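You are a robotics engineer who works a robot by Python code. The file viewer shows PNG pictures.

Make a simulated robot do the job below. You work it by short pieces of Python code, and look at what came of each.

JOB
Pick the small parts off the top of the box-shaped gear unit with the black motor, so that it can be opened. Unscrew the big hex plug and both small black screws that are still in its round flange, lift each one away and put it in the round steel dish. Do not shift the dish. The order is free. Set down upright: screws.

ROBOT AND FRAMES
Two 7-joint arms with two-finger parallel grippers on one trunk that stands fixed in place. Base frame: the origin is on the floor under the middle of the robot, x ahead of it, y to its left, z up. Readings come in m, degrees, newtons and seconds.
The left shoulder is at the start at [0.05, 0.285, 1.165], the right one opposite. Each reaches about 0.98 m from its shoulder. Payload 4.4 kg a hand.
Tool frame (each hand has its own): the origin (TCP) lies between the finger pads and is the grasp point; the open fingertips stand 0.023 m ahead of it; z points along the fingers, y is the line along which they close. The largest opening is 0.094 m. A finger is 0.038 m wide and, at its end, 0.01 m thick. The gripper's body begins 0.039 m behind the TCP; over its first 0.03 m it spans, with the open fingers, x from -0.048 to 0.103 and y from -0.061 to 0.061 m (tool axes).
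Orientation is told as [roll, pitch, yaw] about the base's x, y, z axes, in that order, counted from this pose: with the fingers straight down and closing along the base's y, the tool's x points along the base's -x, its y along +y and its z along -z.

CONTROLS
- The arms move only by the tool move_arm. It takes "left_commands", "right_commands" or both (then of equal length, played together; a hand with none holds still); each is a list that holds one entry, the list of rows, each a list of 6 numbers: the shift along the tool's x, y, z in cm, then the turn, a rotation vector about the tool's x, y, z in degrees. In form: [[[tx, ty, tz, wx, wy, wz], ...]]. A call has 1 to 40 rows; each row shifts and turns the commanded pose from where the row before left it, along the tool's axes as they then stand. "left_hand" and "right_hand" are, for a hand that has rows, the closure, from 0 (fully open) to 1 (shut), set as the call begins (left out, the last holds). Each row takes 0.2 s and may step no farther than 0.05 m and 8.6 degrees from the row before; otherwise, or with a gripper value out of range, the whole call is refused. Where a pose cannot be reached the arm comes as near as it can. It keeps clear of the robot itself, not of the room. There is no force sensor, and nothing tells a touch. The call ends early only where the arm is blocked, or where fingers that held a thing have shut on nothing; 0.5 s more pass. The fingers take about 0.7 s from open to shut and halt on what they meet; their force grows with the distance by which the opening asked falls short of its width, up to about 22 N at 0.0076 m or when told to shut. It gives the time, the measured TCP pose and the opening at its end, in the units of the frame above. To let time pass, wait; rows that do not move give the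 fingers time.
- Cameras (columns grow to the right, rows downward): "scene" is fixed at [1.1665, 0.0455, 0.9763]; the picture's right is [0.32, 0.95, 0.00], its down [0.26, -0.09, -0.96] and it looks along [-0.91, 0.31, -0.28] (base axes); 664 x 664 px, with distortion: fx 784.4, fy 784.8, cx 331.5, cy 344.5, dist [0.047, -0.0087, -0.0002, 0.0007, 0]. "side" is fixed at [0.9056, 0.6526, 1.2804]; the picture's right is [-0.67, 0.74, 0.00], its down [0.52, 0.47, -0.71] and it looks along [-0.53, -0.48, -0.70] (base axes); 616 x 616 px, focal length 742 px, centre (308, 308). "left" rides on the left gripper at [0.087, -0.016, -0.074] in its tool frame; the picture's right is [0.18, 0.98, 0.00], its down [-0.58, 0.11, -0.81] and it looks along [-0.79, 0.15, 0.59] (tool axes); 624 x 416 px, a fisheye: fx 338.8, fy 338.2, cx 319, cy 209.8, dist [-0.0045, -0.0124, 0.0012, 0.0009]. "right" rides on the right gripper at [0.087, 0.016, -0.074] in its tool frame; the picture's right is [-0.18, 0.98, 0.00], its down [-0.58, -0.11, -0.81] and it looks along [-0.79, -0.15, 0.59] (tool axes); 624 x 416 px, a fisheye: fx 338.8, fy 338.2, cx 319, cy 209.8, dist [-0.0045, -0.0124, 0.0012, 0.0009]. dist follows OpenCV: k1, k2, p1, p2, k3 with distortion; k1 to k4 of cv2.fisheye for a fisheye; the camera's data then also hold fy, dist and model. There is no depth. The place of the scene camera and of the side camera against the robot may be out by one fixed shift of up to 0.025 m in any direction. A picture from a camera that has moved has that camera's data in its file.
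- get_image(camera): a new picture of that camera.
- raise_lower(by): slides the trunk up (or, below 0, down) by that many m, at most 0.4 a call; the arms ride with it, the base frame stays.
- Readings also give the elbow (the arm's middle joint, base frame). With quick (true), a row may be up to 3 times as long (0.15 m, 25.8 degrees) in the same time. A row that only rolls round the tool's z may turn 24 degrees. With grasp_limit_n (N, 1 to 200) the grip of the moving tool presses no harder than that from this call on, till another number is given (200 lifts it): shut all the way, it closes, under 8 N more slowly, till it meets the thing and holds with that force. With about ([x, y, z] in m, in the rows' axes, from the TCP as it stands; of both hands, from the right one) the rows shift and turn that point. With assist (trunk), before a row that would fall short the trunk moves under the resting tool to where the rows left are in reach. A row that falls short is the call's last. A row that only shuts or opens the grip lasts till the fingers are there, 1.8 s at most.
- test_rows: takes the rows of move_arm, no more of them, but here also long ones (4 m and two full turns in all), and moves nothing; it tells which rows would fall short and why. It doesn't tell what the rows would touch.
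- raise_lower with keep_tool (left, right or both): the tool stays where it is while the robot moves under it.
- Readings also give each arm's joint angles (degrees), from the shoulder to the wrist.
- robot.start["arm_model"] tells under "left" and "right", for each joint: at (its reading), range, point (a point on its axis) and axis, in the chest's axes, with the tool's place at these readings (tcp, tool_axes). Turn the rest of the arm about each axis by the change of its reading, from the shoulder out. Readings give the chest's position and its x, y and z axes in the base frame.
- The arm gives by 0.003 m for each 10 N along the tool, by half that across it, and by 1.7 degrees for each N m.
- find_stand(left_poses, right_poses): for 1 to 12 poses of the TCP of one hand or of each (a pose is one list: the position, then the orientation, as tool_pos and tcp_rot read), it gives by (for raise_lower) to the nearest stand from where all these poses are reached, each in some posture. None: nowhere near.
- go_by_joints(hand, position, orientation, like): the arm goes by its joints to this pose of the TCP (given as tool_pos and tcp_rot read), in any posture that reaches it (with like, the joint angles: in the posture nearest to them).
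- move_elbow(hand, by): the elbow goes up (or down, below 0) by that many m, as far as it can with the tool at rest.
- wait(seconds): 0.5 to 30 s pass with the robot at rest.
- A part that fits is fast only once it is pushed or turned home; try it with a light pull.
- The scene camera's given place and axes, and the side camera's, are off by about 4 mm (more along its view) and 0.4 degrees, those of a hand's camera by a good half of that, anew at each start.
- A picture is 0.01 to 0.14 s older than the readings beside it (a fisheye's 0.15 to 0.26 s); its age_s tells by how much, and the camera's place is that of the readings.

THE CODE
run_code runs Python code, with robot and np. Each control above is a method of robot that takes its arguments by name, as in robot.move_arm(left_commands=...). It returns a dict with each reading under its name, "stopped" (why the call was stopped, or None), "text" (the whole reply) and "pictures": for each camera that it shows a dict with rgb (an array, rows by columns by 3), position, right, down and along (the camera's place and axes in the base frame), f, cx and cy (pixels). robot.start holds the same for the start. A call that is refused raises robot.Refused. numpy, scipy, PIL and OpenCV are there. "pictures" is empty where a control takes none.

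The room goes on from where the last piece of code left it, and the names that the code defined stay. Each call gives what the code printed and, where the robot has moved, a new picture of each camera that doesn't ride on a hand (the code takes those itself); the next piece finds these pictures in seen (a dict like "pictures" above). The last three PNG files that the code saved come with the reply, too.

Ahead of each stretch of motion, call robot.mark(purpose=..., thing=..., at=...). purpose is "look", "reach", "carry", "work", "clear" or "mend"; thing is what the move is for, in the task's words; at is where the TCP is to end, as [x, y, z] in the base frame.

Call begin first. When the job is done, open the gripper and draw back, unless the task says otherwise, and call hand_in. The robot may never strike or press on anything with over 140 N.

Request:
begin()

```text
The code runs in /workdir/runs/start0.
time: 0.0
left_tool_pos: [0.3249, 0.4562, 0.8433]
left_tcp_rot: [0.0, 0.0, 0.1]
left_grip_width: 0.094
left_joint angles: [-33.1, 73.3, 11.6, 133.4, 64.2, -83.9, 38.3]
left_elbow: [0.0014, 0.6861, 1.0523]
right_tool_pos: [0.5878, 0.0418, 0.9448]
right_tcp_rot: [0.0, 0.0, 0.0]
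right_grip_width: 0.094
right_joint angles: [82.7, 9.8, -88.6, 84.6, -97.2, 89.5, -105.2]
right_elbow: [0.4641, -0.336, 1.1117]
trunk travel left (down, up): [-0.244, 0.319]
chest position: [-0.0002, 0.0003, 1.1654]
chest axes: [[1.0, -0.0002, 0.0], [0.0002, 1.0, 0.0], [0.0, 0.0, 1.0]]
at 0 s; pictures: scene, side
```

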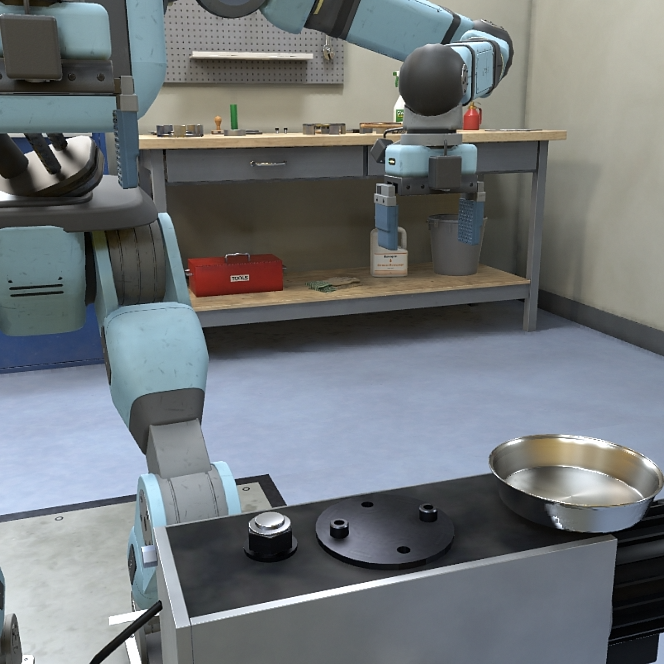

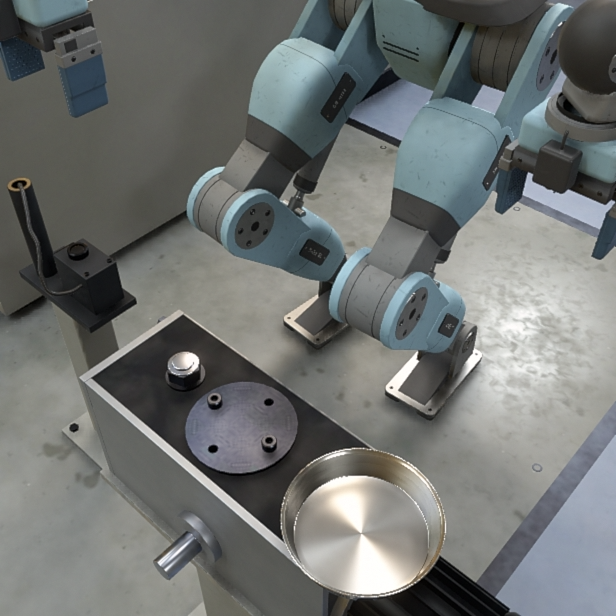

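```python
from PIL import Image
import cv2, json
print(robot.start.keys())
P=robot.start['pictures']
for k,v in P.items():
    print(k,{a:(b if a!='rgb' else b.shape) for a,b in v.items()})
print(robot.start['arm_model'])
def crop(p,box,s,name):
    im=Image.fromarray(p['rgb']).crop(box); im=im.resize((im.width*s,im.height*s),Image.LANCZOS); im.save(name)
crop(P['scene'],(220,470,480,590),5,'a.png')
crop(P['side'],(150,335,310,485),7,'b.png')
r=robot.get_image(camera='right'); l=robot.get_image(camera='left')
print(r['text'])
Image.fromarray(np.vstack([r['pictures']['right']['rgb'],l['pictures']['left']['rgb']])).save('c.png')
print({a:b for a,b in r['pictures']['right'].items() if a!='rgb'})
```

```text
dict_keys(['stopped', 'text', 'time', 'left_tool_pos', 'left_tcp_rot', 'left_grip_width', 'left_joint angles', 'left_elbow', 'right_tool_pos', 'right_tcp_rot', 'right_grip_width', 'right_joint angles', 'right_elbow', 'trunk travel left (down, up)', 'chest position', 'chest axes', 'pictures', 'arm_model'])
scene {'position': array([1.1665, 0.0455, 0.9763]), 'right': array([0.3219, 0.9468, 0.    ]), 'down': array([ 0.2615, -0.0889, -0.9611]), 'along': array([-0.9099,  0.3094, -0.2762]), 'f': 784.4, 'cx': 331.5, 'cy': 344.5, 'fy': 784.8, 'dist': array([ 0.047 , -0.0087, -0.0002,  0.0007,  0.    ]), 'model': 'radial', 'age_s': 0.043, 'rgb': (664, 664, 3)}
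right {'position': array([0.5012, 0.0587, 1.0176]), 'right': array([ 1.864e-01,  9.825e-01, -6.000e-04]), 'down': array([ 0.581 , -0.1097,  0.8064]), 'along': array([ 0.7922, -0.1508, -0.5913]), 'f': 338.8, 'cx': 319.0, 'cy': 209.8, 'fy': 338.2, 'dist': array([-0.0045, -0.0124,  0.0012,  0.0009]), 'model': 'fisheye', 'age_s': 0.16, 'rgb': (416, 624, 3)}
left {'position': array([0.2386, 0.4406, 0.9161]), 'right': array([-1.844e-01,  9.828e-01, -4.000e-04]), 'down': array([0.5809, 0.1092, 0.8067]), 'along': array([ 0.7928,  0.1485, -0.5911]), 'f': 338.8, 'cx': 319.0, 'cy': 209.8, 'fy': 338.2, 'dist': array([-0.0045, -0.0124,  0.0012,  0.0009]), 'model': 'fisheye', 'age_s': 0.194, 'rgb': (416, 624, 3)}
side {'position': array([0.9056, 0.6526, 1.2804]), 'right': array([-0.6702,  0.7422,  0.    ]), 'down': array([ 0.5196,  0.4692, -0.714 ]), 'along': array([-0.5299, -0.4785, -0.7001]), 'f': 741.8, 'cx': 308.0, 'cy': 308.0, 'age_s': 0.051, 'rgb': (616, 616, 3)}
{'left': {'at': [-33.12, 73.27, 11.56, 133.44, 64.22, -83.91, 38.33], 'range': [[-66.0, 170.0], [-23.0, 147.0], [-147.0, 147.0], [2.0, 144.0], [-164.0, 164.0], [-115.0, 115.0], [-172.0, 172.0]], 'point': [[0.05, 0.2094, 0.0], [0.05, 0.285, 0.0], [0.0302, 0.4057, -0.0304], [0.0024, 0.6884, -0.1087], [0.1127, 0.6242, -0.131], [0.3249, 0.4564, -0.1599], [0.3249, 0.4564, -0.2149]], 'axis': [[0.0, -1.0, 0.0], [0.8375, 0.0, -0.5464], [0.1573, -0.9577, 0.2411], [-0.3448, -0.282, -0.8953], [-0.7801, 0.6166, 0.1062], [-0.6201, -0.7845, 0.0002], [0.0002, 0.0001, 1.0]], 'slides': [False, False, False, False, False, False, False], 'tcp': [0.3249, 0.4564, -0.3219], 'tool_axes': [[-1.0, -0.0001, 0.0002], [-0.0001, 1.0, -0.0001], [-0.0002, -0.0001, -1.0]]}, 'right': {'at': [82.67, 9.84, -88.6, 84.63, -97.2, 89.48, -105.2], 'range': [[-66.0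, 170.0], [-23.0, 147.0], [-147.0, 147.0], [2.0, 144.0], [-164.0, 164.0], [-115.0, 115.0], [-172.0, 172.0]], 'point': [[0.05, -0.2094, 0.0], [0.05, -0.285, 0.0], [0.1731, -0.3065, -0.0158], [0.4639, -0.3371, -0.0527], [0.5167, -0.2188, -0.0564], [0.5883, 0.0436, -0.0589], [0.5883, 0.0435, -0.1139]], 'axis': [[0.0, -1.0, 0.0], [-0.1275, 0.0, -0.9918], [0.9772, -0.1709, -0.1257], [0.1233, -0.0241, 0.9921], [0.2632, 0.9647, -0.0093], [-0.9647, 0.2633, -0.0001], [0.0, -0.0001, -1.0]], 'slides': [False, False, False, False, False, False, False], 'tcp': [0.5883, 0.0435, -0.2209], 'tool_axes': [[-1.0, 0.0011, 0.0], [0.0011, 1.0, -0.0001], [0.0, -0.0001, -1.0]]}}
taken
{'position': array([0.5012, 0.0587, 1.0176]), 'right': array([ 1.864e-01,  9.825e-01, -6.000e-04]), 'down': array([ 0.581 , -0.1097,  0.8064]), 'along': array([ 0.7922, -0.1508, -0.5913]), 'f': 338.8, 'cx': 319.0, 'cy': 209.8, 'fy': 338.2, 'dist': array([-0.0045, -0.0124,  0.0012,  0.0009]), 'model': 'fisheye', 'age_s': 0.16}
at 0 s; pictures: a.png, b.png, c.png
```

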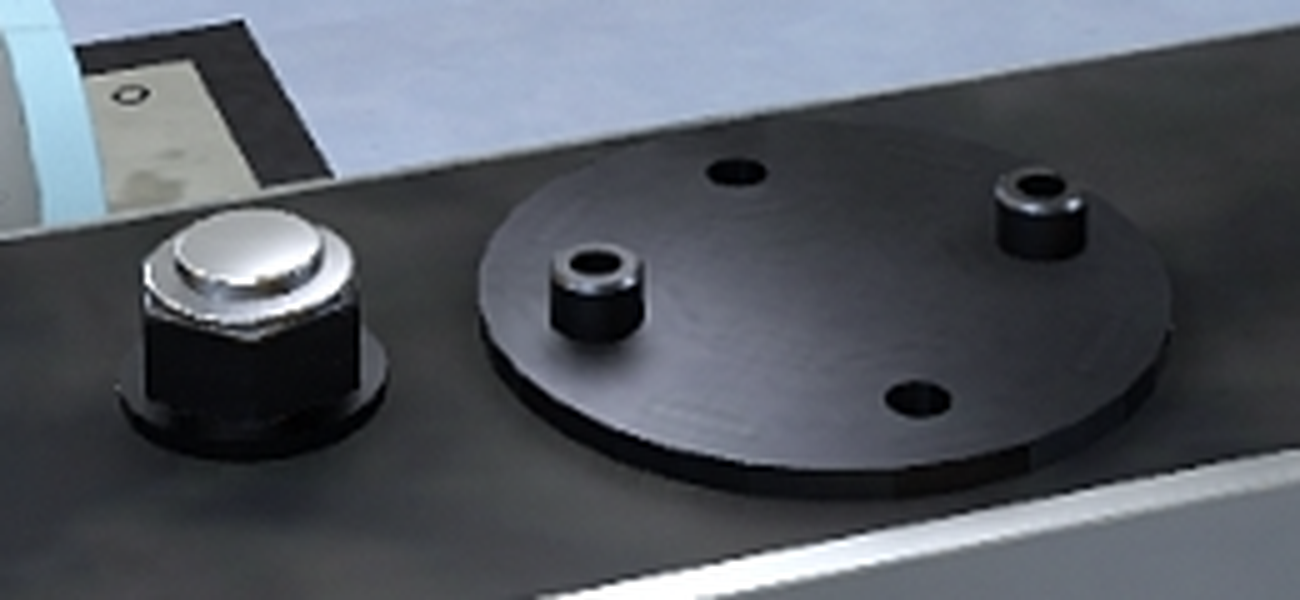

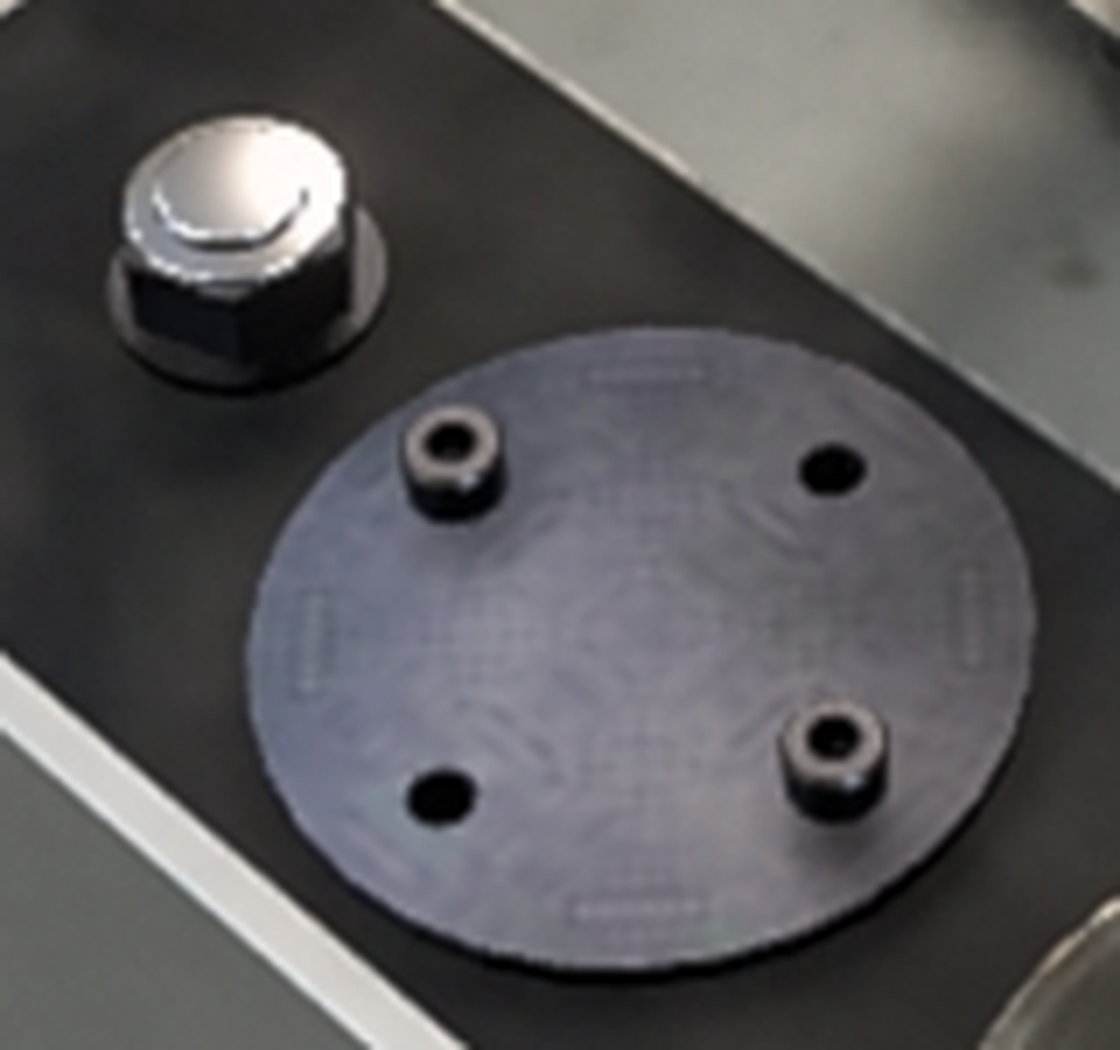

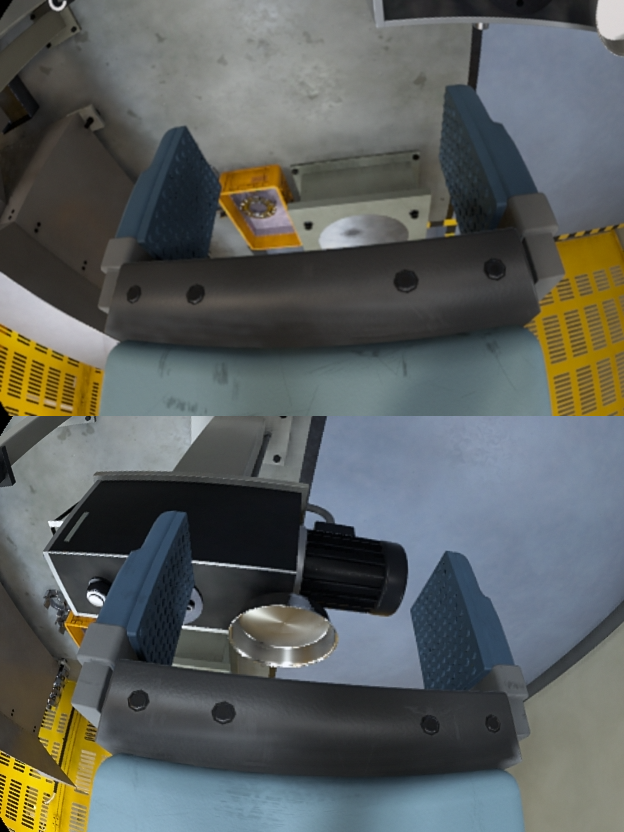

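```python
from scipy.spatial.transform import Rotation as Rot
from scipy.optimize import least_squares
def Kd(p):
    return np.array([[p['f'],0,p['cx']],[0,p.get('fy',p['f']),p['cy']],[0,0,1.]])
def Rc(p): return np.array([p['right'],p['down'],p['along']],float)
def ray(p,u,v):
    pt=np.array([[[u,v]]],float)
    if p.get('model')=='fisheye': n=cv2.fisheye.undistortPoints(pt,Kd(p),np.array(p['dist'],float))[0,0]
    elif 'dist' in p: n=cv2.undistortPoints(pt,Kd(p),np.array(p['dist'],float))[0,0]
    else: n=np.array([(u-p['cx'])/p['f'],(v-p['cy'])/p['f']])
    d=Rc(p).T@np.array([n[0],n[1],1.]); return np.array(p['position'],float),d/np.linalg.norm(d)
def proj(p,X):
    X=np.atleast_2d(np.array(X,float)); c=(X-p['position'])@Rc(p).T
    if p.get('model')=='fisheye': o=cv2.fisheye.projectPoints(c[None],np.zeros(3),np.zeros(3),Kd(p),np.array(p['dist'],float))[0][0]
    else: o=cv2.projectPoints(c,np.zeros(3),np.zeros(3),Kd(p),np.array(p.get('dist',np.zeros(5)),float))[0][:,0]
    return o
def tri(rs):
    A=np.zeros((3,3));b=np.zeros(3)
    for o,d in rs:
        M=np.eye(3)-np.outer(d,d);A+=M;b+=M@o
    X=np.linalg.solve(A,b)
    return X,[float(np.linalg.norm(np.cross(X-o,d))) for o,d in rs]
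def onz(p,u,v,z):
    o,d=ray(p,u,v); return o+d*(z-o[2])/d[2]
np.set_printoptions(precision=4,suppress=True)
sc=lambda x,y:(220+(x+.5)/5-.5,470+(y+.5)/5-.5)
sd=lambda x,y:(150+(x+.5)/7-.5,335+(y+.5)/7-.5)
obs={'plugtop':(sc(249,245),sd(231,183)),'s1':(sc(596,263),sd(451,442)),'s2':(sc(1040,185),sd(833,738)),'h1':(sc(737,171),sd(832,469)),'h2':(sc(917,398),sd(441,797)),
'cornerA':((154,528),(180,311)),'cornerB':((176,628),(79,378))}
for k,(a,b) in obs.items():
    print(k,tri([ray(P['scene'],*a),ray(P['side'],*b)]))
crop(P['scene'],(360,130,500,260),7,'a.png')
crop(P['side'],(0,0,130,130),7,'b.png')
crop(P['left'],(30,40,420,270),3,'c.png')
```

```text
plugtop (array([0.5942, 0.1839, 0.66  ]), [0.002693234282657858, 0.002693234282657789])
s1 (array([0.6018, 0.242 , 0.6503]), [0.0027422616273912103, 0.0027422616273912372])
s2 (array([0.6022, 0.3243, 0.6511]), [0.0026141767422127593, 0.002614176742212874])
h1 (array([0.561 , 0.2835, 0.6405]), [0.0028163051201218607, 0.0028163051201218676])
h2 (array([0.6432, 0.283 , 0.6401]), [0.0026462815334440362, 0.0026462815334441234])
cornerA (array([0.5268, 0.0966, 0.6312]), [0.0020656630324283483, 0.002065663032428233])
cornerB (array([0.6759, 0.0949, 0.6323]), [0.00226106471332505, 0.002261064713325011])
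at 0 s; pictures: a.png, b.png, c.png
```

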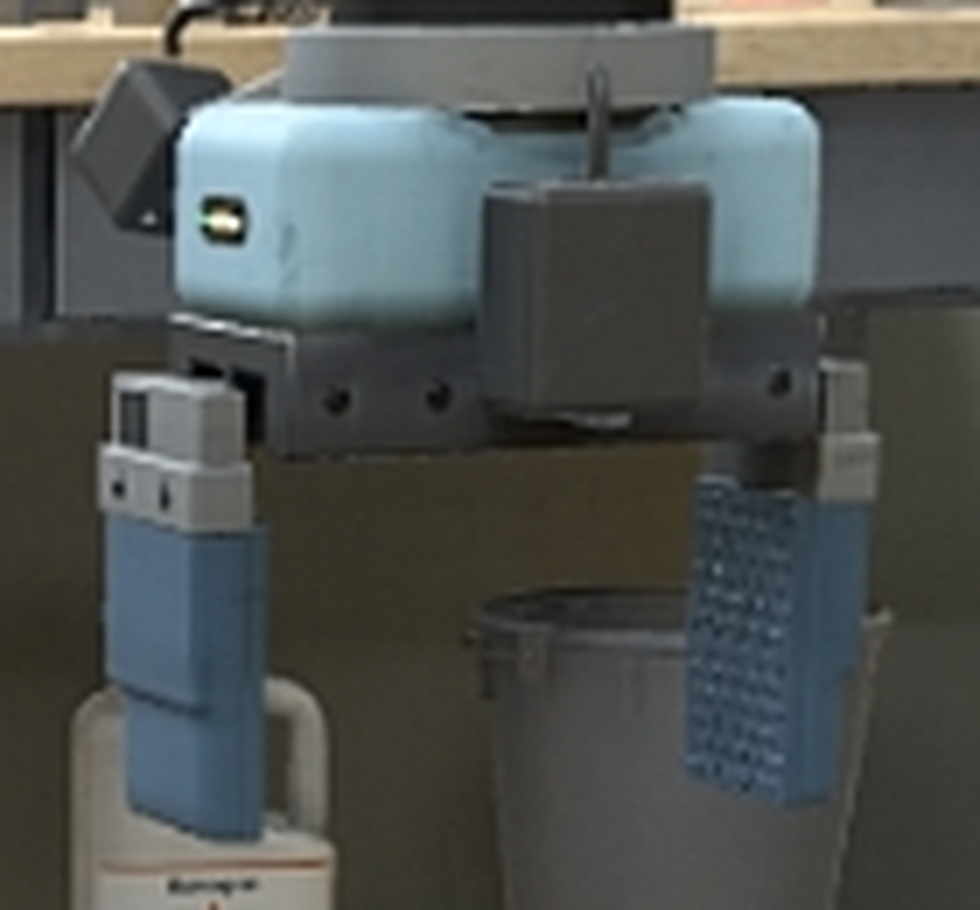

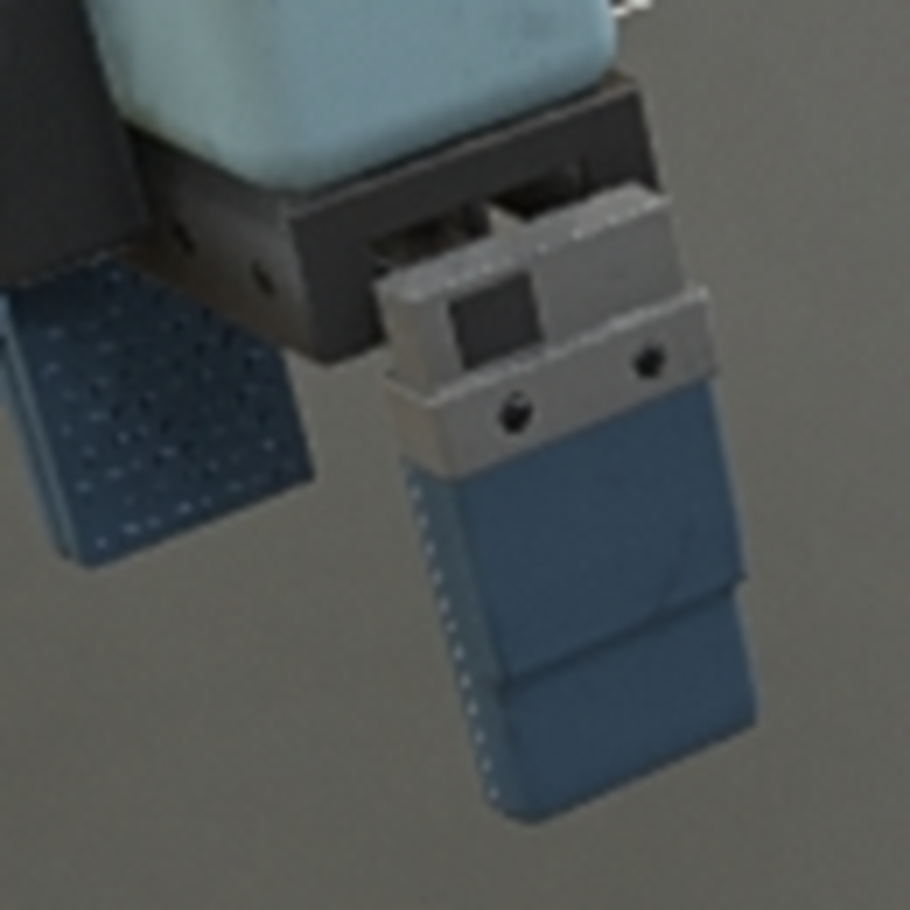

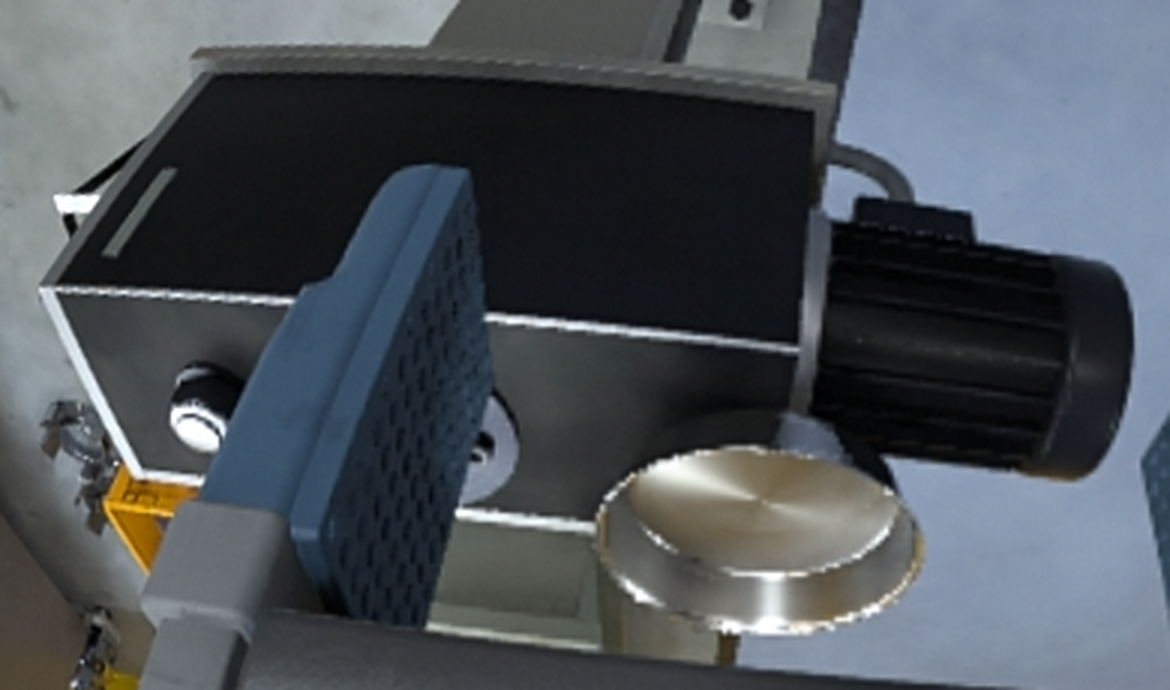

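```python
R0=np.diag([-1.,1,-1])
def Rtool(rpy): return Rot.from_euler('xyz',rpy,degrees=True).as_matrix()@R0
def fpts(r,h):
    R=Rtool(r[h+'_tcp_rot']);t=np.array(r[h+'_tool_pos']);w=r[h+'_grip_width']/2
    L=[]
    for sy in(-1,1):
        for yy in (w,w+.01):
            for sx in(-1,1):
                L.append(t+R@np.array([sx*.019,sy*yy,.023]))
    return np.array(L)
def over(p,box,s,name,pts=None,lines=None,col=(255,0,0)):
    im=Image.fromarray(p['rgb']).crop(box); im=np.array(im.resize((im.width*s,im.height*s),Image.BICUBIC))
    tr=lambda q:((q-np.array(box[:2])+.5)*s-.5)
    if pts is not None:
        for i,q in enumerate(tr(proj(p,pts))):
            cv2.circle(im,(int(round(q[0])),int(round(q[1]))),3,col,-1); cv2.putText(im,str(i),(int(q[0])+4,int(q[1])-4),0,.45,(255,255,0),1)
    for Ln in (lines or []):
        cv2.polylines(im,[np.round(tr(proj(p,Ln))*16).astype(np.int32)],False,(0,255,0),1,cv2.LINE_AA,4)
    if name: Image.fromarray(im).save(name)
    return im
S=robot.start
F=np.vstack([fpts(S,'left'),fpts(S,'right')])
a=over(P['scene'],(360,160,510,280),6,None,F); b=over(P['scene'],(50,100,200,220),6,None,F)
Image.fromarray(np.hstack([a,b])).save('a.png')
a=over(P['side'],(0,20,150,150),6,None,F); b=over(P['side'],(466,150,616,280),6,None,F)
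Image.fromarray(np.hstack([a,b])).save('b.png')
over(P['left'],(0,0,624,416),2,'c.png',np.vstack([F[:8],[[0.5942,0.1839,0.66],[0.6022,0.3243,0.6511],[0.5268,0.0966,0.6312],[0.6759,0.0949,0.6323]]]))
```

```text
at 0 s; pictures: a.png, b.png, c.png
```

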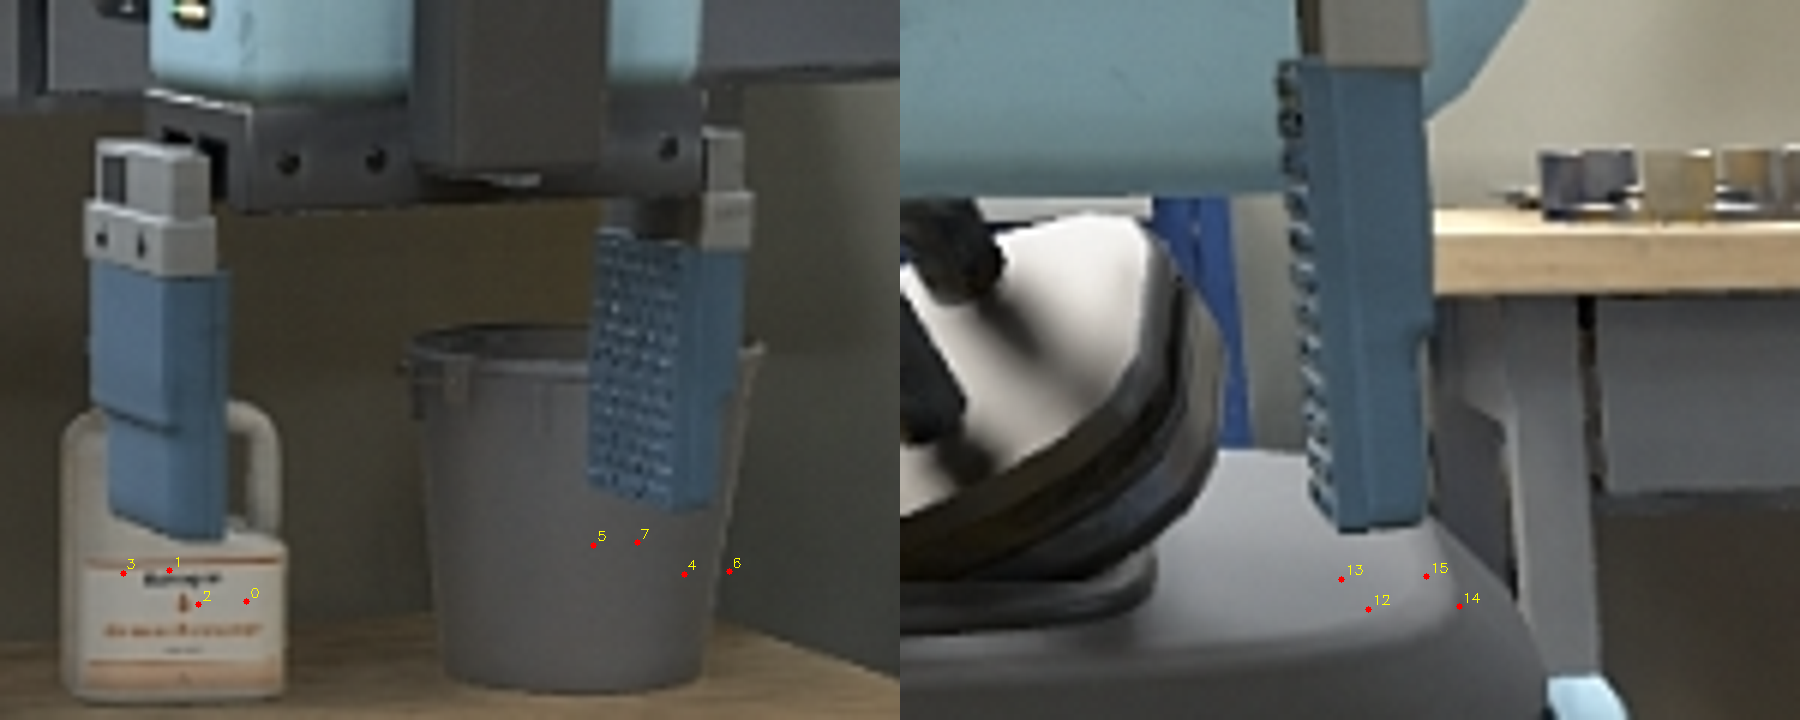

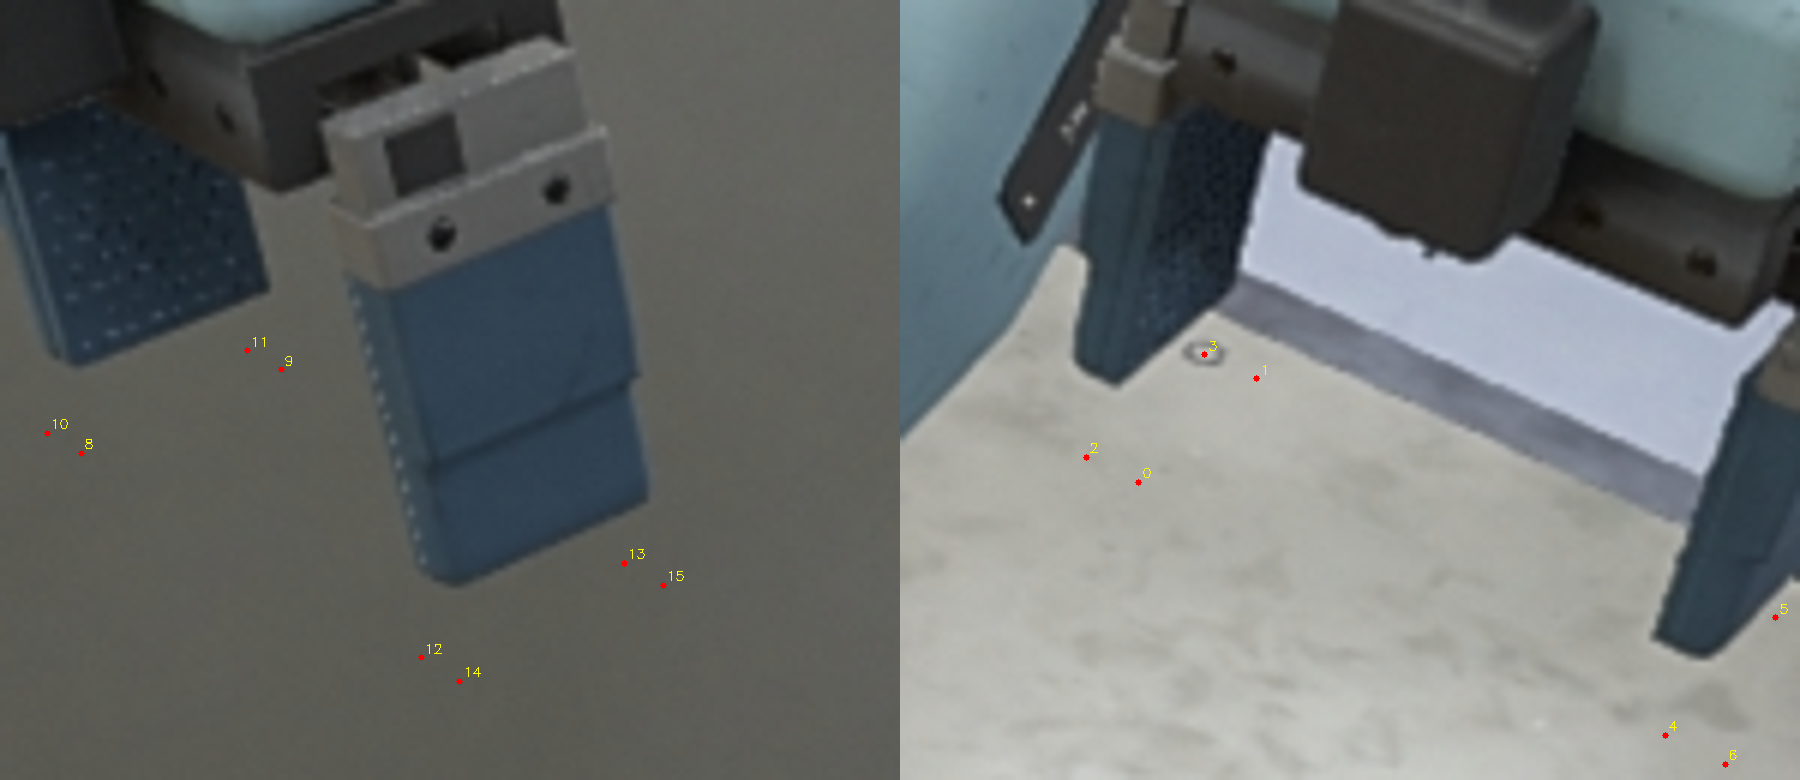

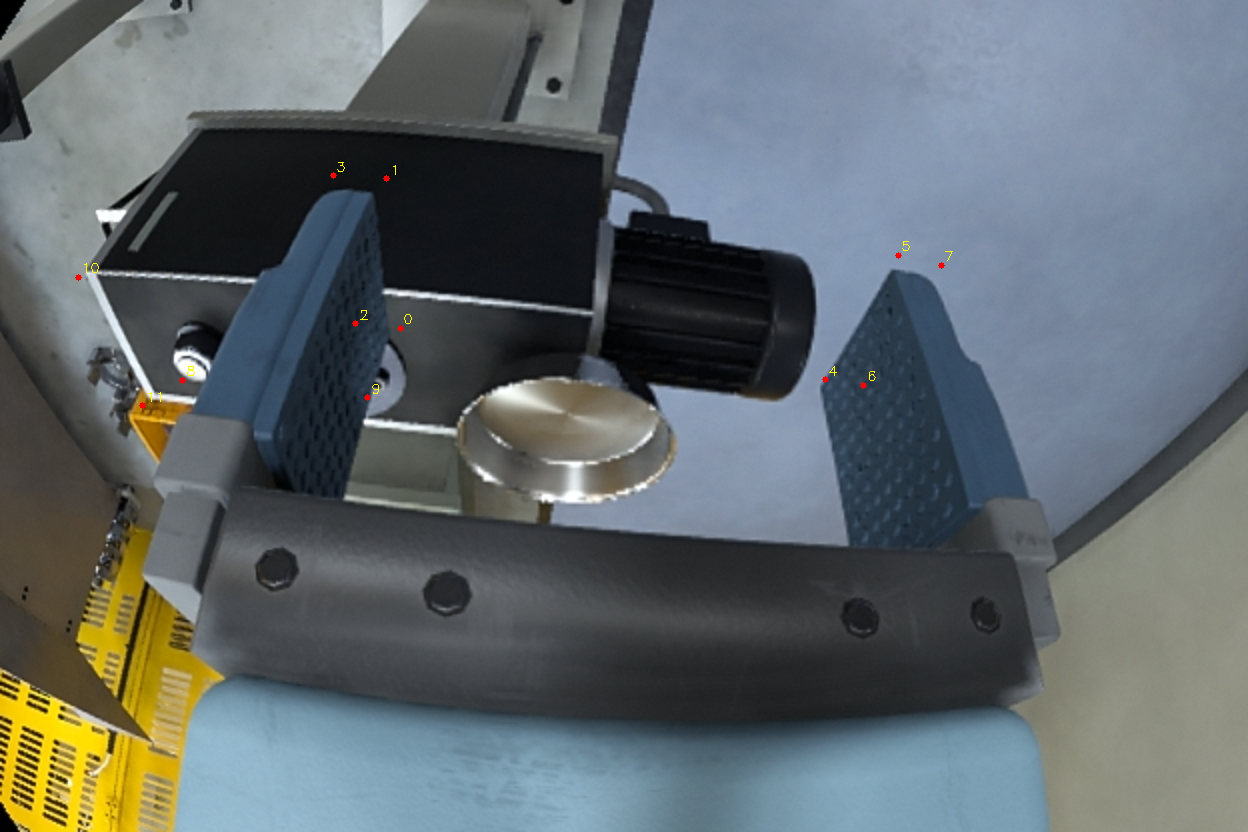

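```python
def un(box,s,x,y,ox=0): return (box[0]+(x-ox+.5)/s-.5,box[1]+(y+.5)/s-.5)
def shot(r,cam,p): return dict(cam=cam,p=p,r=r)
SH={'sc0':shot(S,'scene',P['scene']),'sd0':shot(S,'side',P['side']),'l0':shot(S,'left',P['left'])}
FO=[] # shot, hand, idx, uv
for i,xy in {0:(227,538),3:(108,513),4:(675,511),5:(588,486),6:(716,508)}.items(): FO.append(('sc0','left',i,un((360,160),6,*xy)))
for i,xy in {4:(1338,531),5:(1312,500),6:(1426,527)}.items(): FO.append(('sc0','right',i,un((50,100),6,*xy,900)))
for i,xy in {0:(78,367),1:(270,290),2:(46,351),4:(420,572),6:(456,590),7:(651,499)}.items(): FO.append(('sd0','right',i,un((0,20),6,*xy)))
for i,xy in {0:(1116,386),2:(1072,363),1:(1237,288),4:(1652,637),6:(1708,663)}.items(): FO.append(('sd0','left',i,un((466,150),6,*xy,900)))
for i,xy in {1:(373,193),5:(893,269),4:(821,389)}.items(): FO.append(('l0','left',i,un((0,0),2,*xy)))
PO=[]
for k,(a,b) in obs.items():
    w=1.2 if 'corner' in k else .4
    PO+= [('sc0',k,a,w),('sd0',k,b,w)]
PO+=[('l0','cornerA',un((30,40),3,43,289),1.2),('l0','cornerB',un((30,40),3,135,477),1.2),('l0','plugtop',un((30,40),3,198,431),.8)]
def corr(p,cam,x,r=None):
    q=dict(p)
    if cam in('scene','side'):
        o=3 if cam=='scene' else 9
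        dp=x[:3]+x[o:o+3]; dR=Rot.from_rotvec(x[o+3:o+6]).as_matrix()
    else:
        R=Rtool(r['left_tcp_rot']); dp=R@x[15:18]; dR=Rot.from_rotvec(R@x[18:21]).as_matrix()
    q['position']=np.array(p['position'])+dp
    for a in('right','down','along'): q[a]=dR@np.array(p[a])
    return q
def fpt(r,h,i,g):
    R=Rtool(r[h+'_tcp_rot']);t=np.array(r[h+'_tool_pos']);w=r[h+'_grip_width']/2+g[3]
    sy=-1 if i<4 else 1; yy=w+(.01+g[2] if (i//2)%2 else 0); sx=-1 if i%2==0 else 1
    return t+R@np.array([sx*(.019+g[0]),sy*yy,.023+g[1]])
def BA(verbose=True):
    global CX,PT
    names=sorted({o[1] for o in PO})
    X0=[tri([ray(SH[o[0]]['p'],*o[2]) for o in PO if o[1]==n])[0] for n in names]
    sig=np.r_[[.015]*3,[.003]*3,[.005]*3,[.003]*3,[.005]*3,[.002]*3,[.003]*3,[.001,.0007,.001,.0005]]
    def f(x):
        res=list(x[:25]/sig)
        C={k:corr(s['p'],s['cam'],x,s['r']) for k,s in SH.items()}
        for s,h,i,uv in FO: res+=list((proj(C[s],fpt(SH[s]['r'],h,i,x[21:25]))[0]-uv)/(1.2 if SH[s]['cam']=='left' else .7))
        for s,n,uv,w in PO:
            j=25+3*names.index(n); res+=list((proj(C[s],x[j:j+3])[0]-uv)/w)
        return np.array(res)
    o=least_squares(f,np.r_[np.zeros(25),np.ravel(X0)],x_scale=.001)
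    CX=o.x[:25]; cov=np.linalg.inv(o.jac.T@o.jac); sdv=np.sqrt(np.diag(cov))
    PT={n:o.x[25+3*i:28+3*i] for i,n in enumerate(names)}
    if verbose:
        print('cams',CX[:21].reshape(-1,3),'finger',CX[21:25]); print('rms',np.sqrt(np.mean(o.fun[25:]**2)),'max',np.abs(o.fun[25:]).max())
        for i,n in enumerate(names): print(n,PT[n],sdv[25+3*i:28+3*i])
    return o
o=BA()
CS=corr(P['scene'],'scene',CX);CD=corr(P['side'],'side',CX)
crop(P['scene'],(474,420,664,560),6,'a.png')
crop(P['side'],(265,435,465,616),6,'b.png')
```

```text
cams [[ 0.0069  0.0077 -0.007 ]
 [-0.0001 -0.002  -0.    ]
 [-0.0067 -0.0018  0.0047]
 [ 0.0004  0.0023 -0.0002]
 [-0.0007 -0.0029 -0.0007]
 [ 0.0017  0.0013  0.0018]
 [ 0.0015 -0.0024 -0.0023]] finger [-0.0005 -0.0002 -0.0004  0.0006]
rms 0.4016381852230282 max 1.6254687498140896
cornerA [0.5315 0.099  0.6193] [0.0014 0.001  0.0013]
cornerB [0.6809 0.0976 0.6201] [0.0013 0.001  0.0014]
h1 [0.5642 0.2874 0.6265] [0.0008 0.0006 0.001 ]
h2 [0.6473 0.2871 0.6267] [0.0008 0.0006 0.0011]
plugtop [0.5978 0.1871 0.6467] [0.0007 0.0006 0.0009]
s1 [0.6057 0.2457 0.637 ] [0.0008 0.0006 0.001 ]
s2 [0.6058 0.3286 0.6373] [0.0007 0.0006 0.0011]
at 0 s; pictures: a.png, b.png
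```

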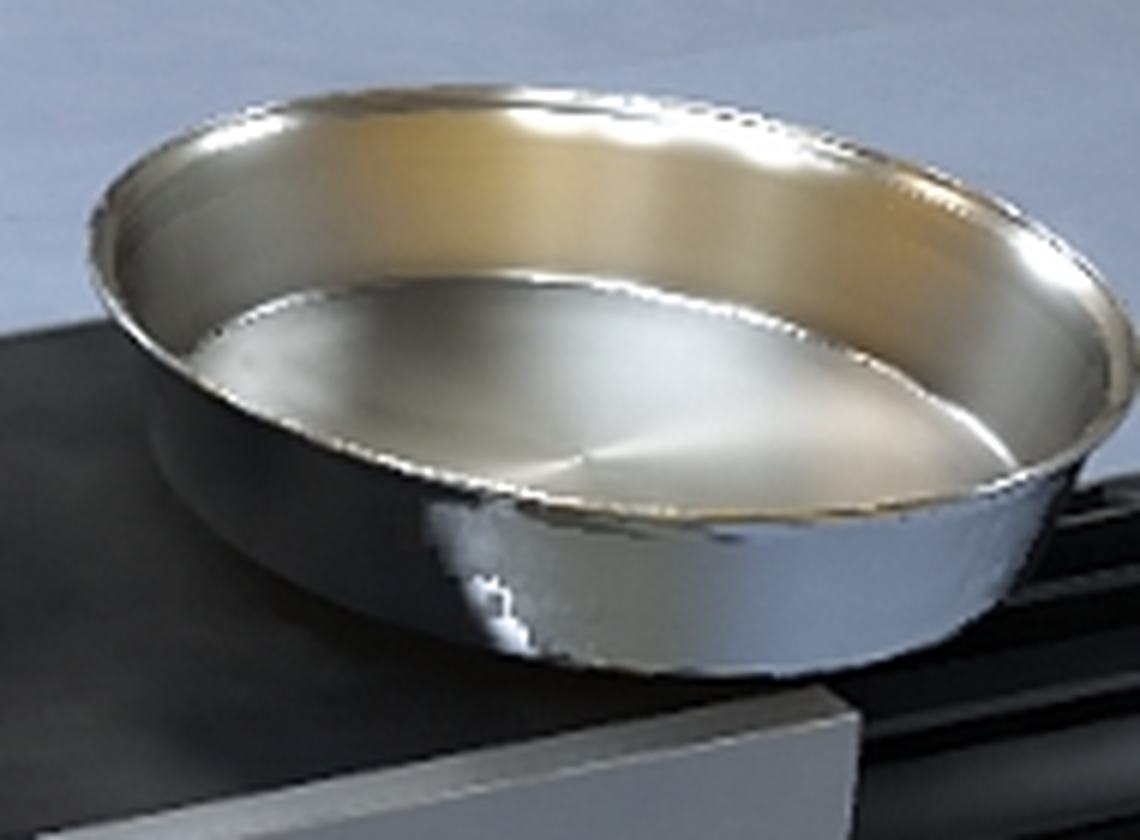

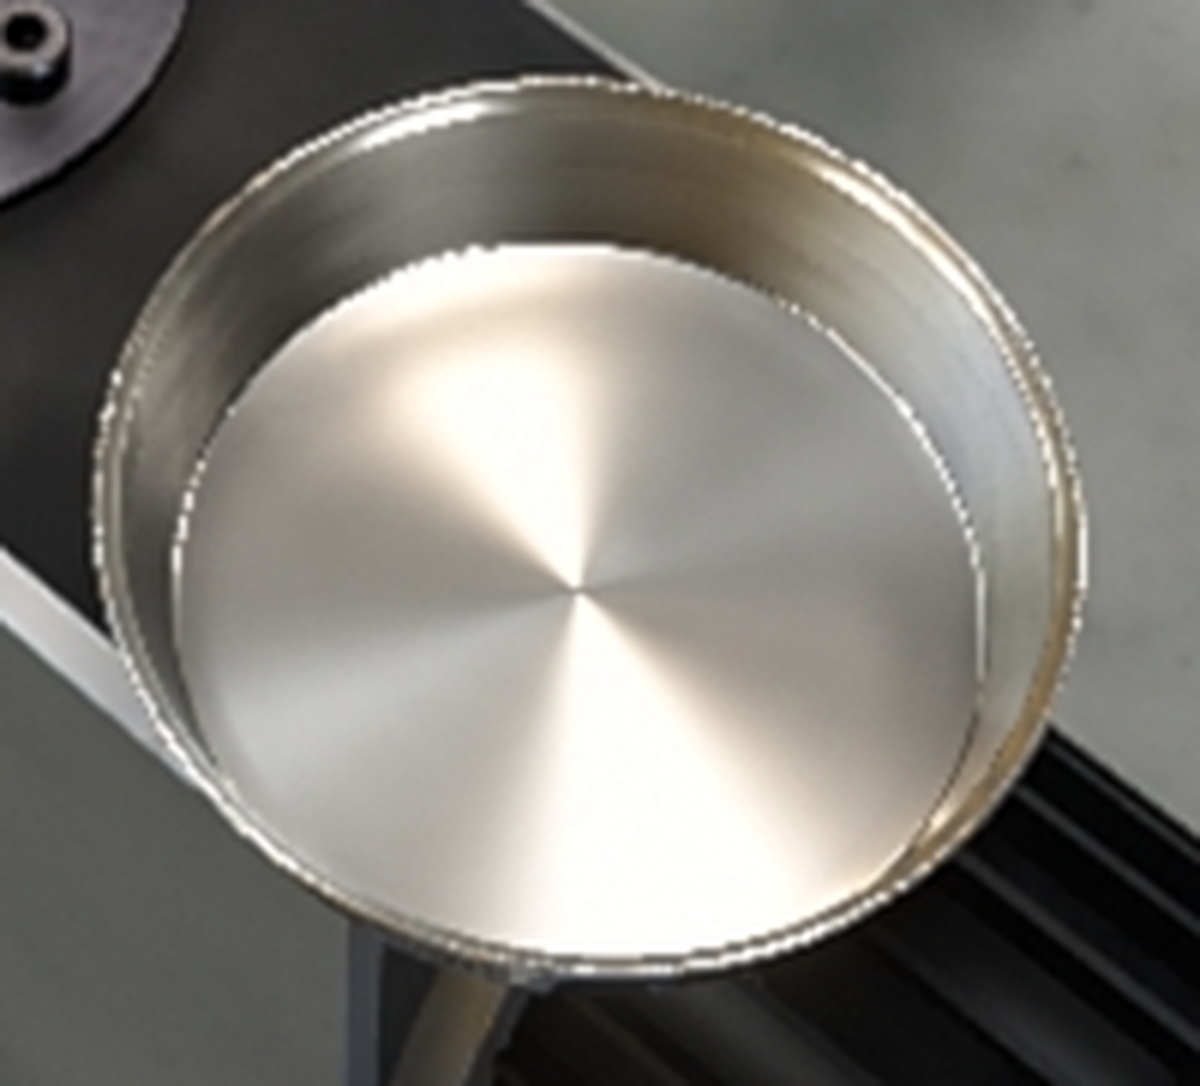

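```python
PO+=[('sc0','dish',un((474,420),6,583,458),.5),('sd0','dish',un((265,435),6,578,592),.4),('l0','dish',un((30,40),3,762,500),.6)]
o=BA()
CS=corr(P['scene'],'scene',CX);CD=corr(P['side'],'side',CX)
def circ(c,r,z=None,n=72):
    a=np.linspace(0,2*np.pi,n+1); return np.c_[c[0]+r*np.cos(a),c[1]+r*np.sin(a),np.full(n+1,c[2] if z is None else z)]
def hexl(c,af,ang,z0,z1):
    a=np.radians(ang+60*np.arange(7)); r=af/2/np.cos(np.pi/6)
    b=np.c_[c[0]+r*np.cos(a),c[1]+r*np.sin(a),np.full(7,z0)]; t=b.copy(); t[:,2]=z1
    return [b,t]+[np.array([b[i],t[i]]) for i in range(6)]
print('far corner',onz(CS,*un((474,420),6,860,712),.6205))
D=PT['dish']
for xy in[(175,560),(985,620),(560,243)]: print(np.linalg.norm(onz(CD,*un((265,435),6,*xy),D[2])-D))
pl=PT['plugtop']
L=hexl(pl,.036,-11,.626,.641)+[circ(pl,.0125),circ(pl,.023,.623),circ(PT['s1'],.008),circ(PT['s1'],.008,.6275),circ(D,.065),circ(D,.076,D[2]+.034)]
a=over(CS,(235,495,365,570),10,None,None,L); b=over(CD,(140,342,270,417),10,None,None,L)
Image.fromarray(np.vstack([a,b])).save('a.png')
a=over(CS,(474,420,664,600),4,None,None,L); b=over(CD,(265,435,455,615),4,None,None,L)
Image.fromarray(np.hstack([a,b])).save('b.png')
def gam(p,g=.5):
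    q=dict(p); q['rgb']=(255*(p['rgb']/255.)**g).astype(np.uint8); return q
a=over(gam(CS),(235,495,365,570),10,None); b=over(gam(CD),(140,342,270,417),10,None)
Image.fromarray(np.vstack([a,b])).save('c.png')
```

```text
cams [[ 0.0072  0.0081 -0.0079]
 [ 0.0003 -0.0022 -0.0004]
 [-0.0086  0.0007  0.0047]
 [-0.      0.0026  0.0001]
 [-0.0016 -0.0024 -0.0002]
 [ 0.002   0.0012  0.0017]
 [ 0.0003 -0.0036 -0.0023]] finger [-0.0005 -0.0002 -0.0004  0.0007]
rms 0.4080260122527184 max 1.1184551440707224
cornerA [0.5314 0.0986 0.6194] [0.0014 0.001  0.0013]
cornerB [0.6809 0.0972 0.62  ] [0.0013 0.0009 0.0014]
dish [0.6208 0.4644 0.6317] [0.0007 0.0006 0.0011]
h1 [0.5638 0.287  0.6261] [0.0007 0.0005 0.001 ]
h2 [0.6469 0.2867 0.6261] [0.0007 0.0006 0.001 ]
plugtop [0.5975 0.1867 0.6465] [0.0007 0.0005 0.0009]
s1 [0.6053 0.2453 0.6365] [0.0007 0.0005 0.001 ]
s2 [0.6053 0.3283 0.6367] [0.0007 0.0006 0.001 ]
far corner [0.6805 0.4694 0.6205]
0.06359868113656705
0.06345706881728438
0.0634404710990156
at 0 s; pictures: a.png, b.png, c.png
```

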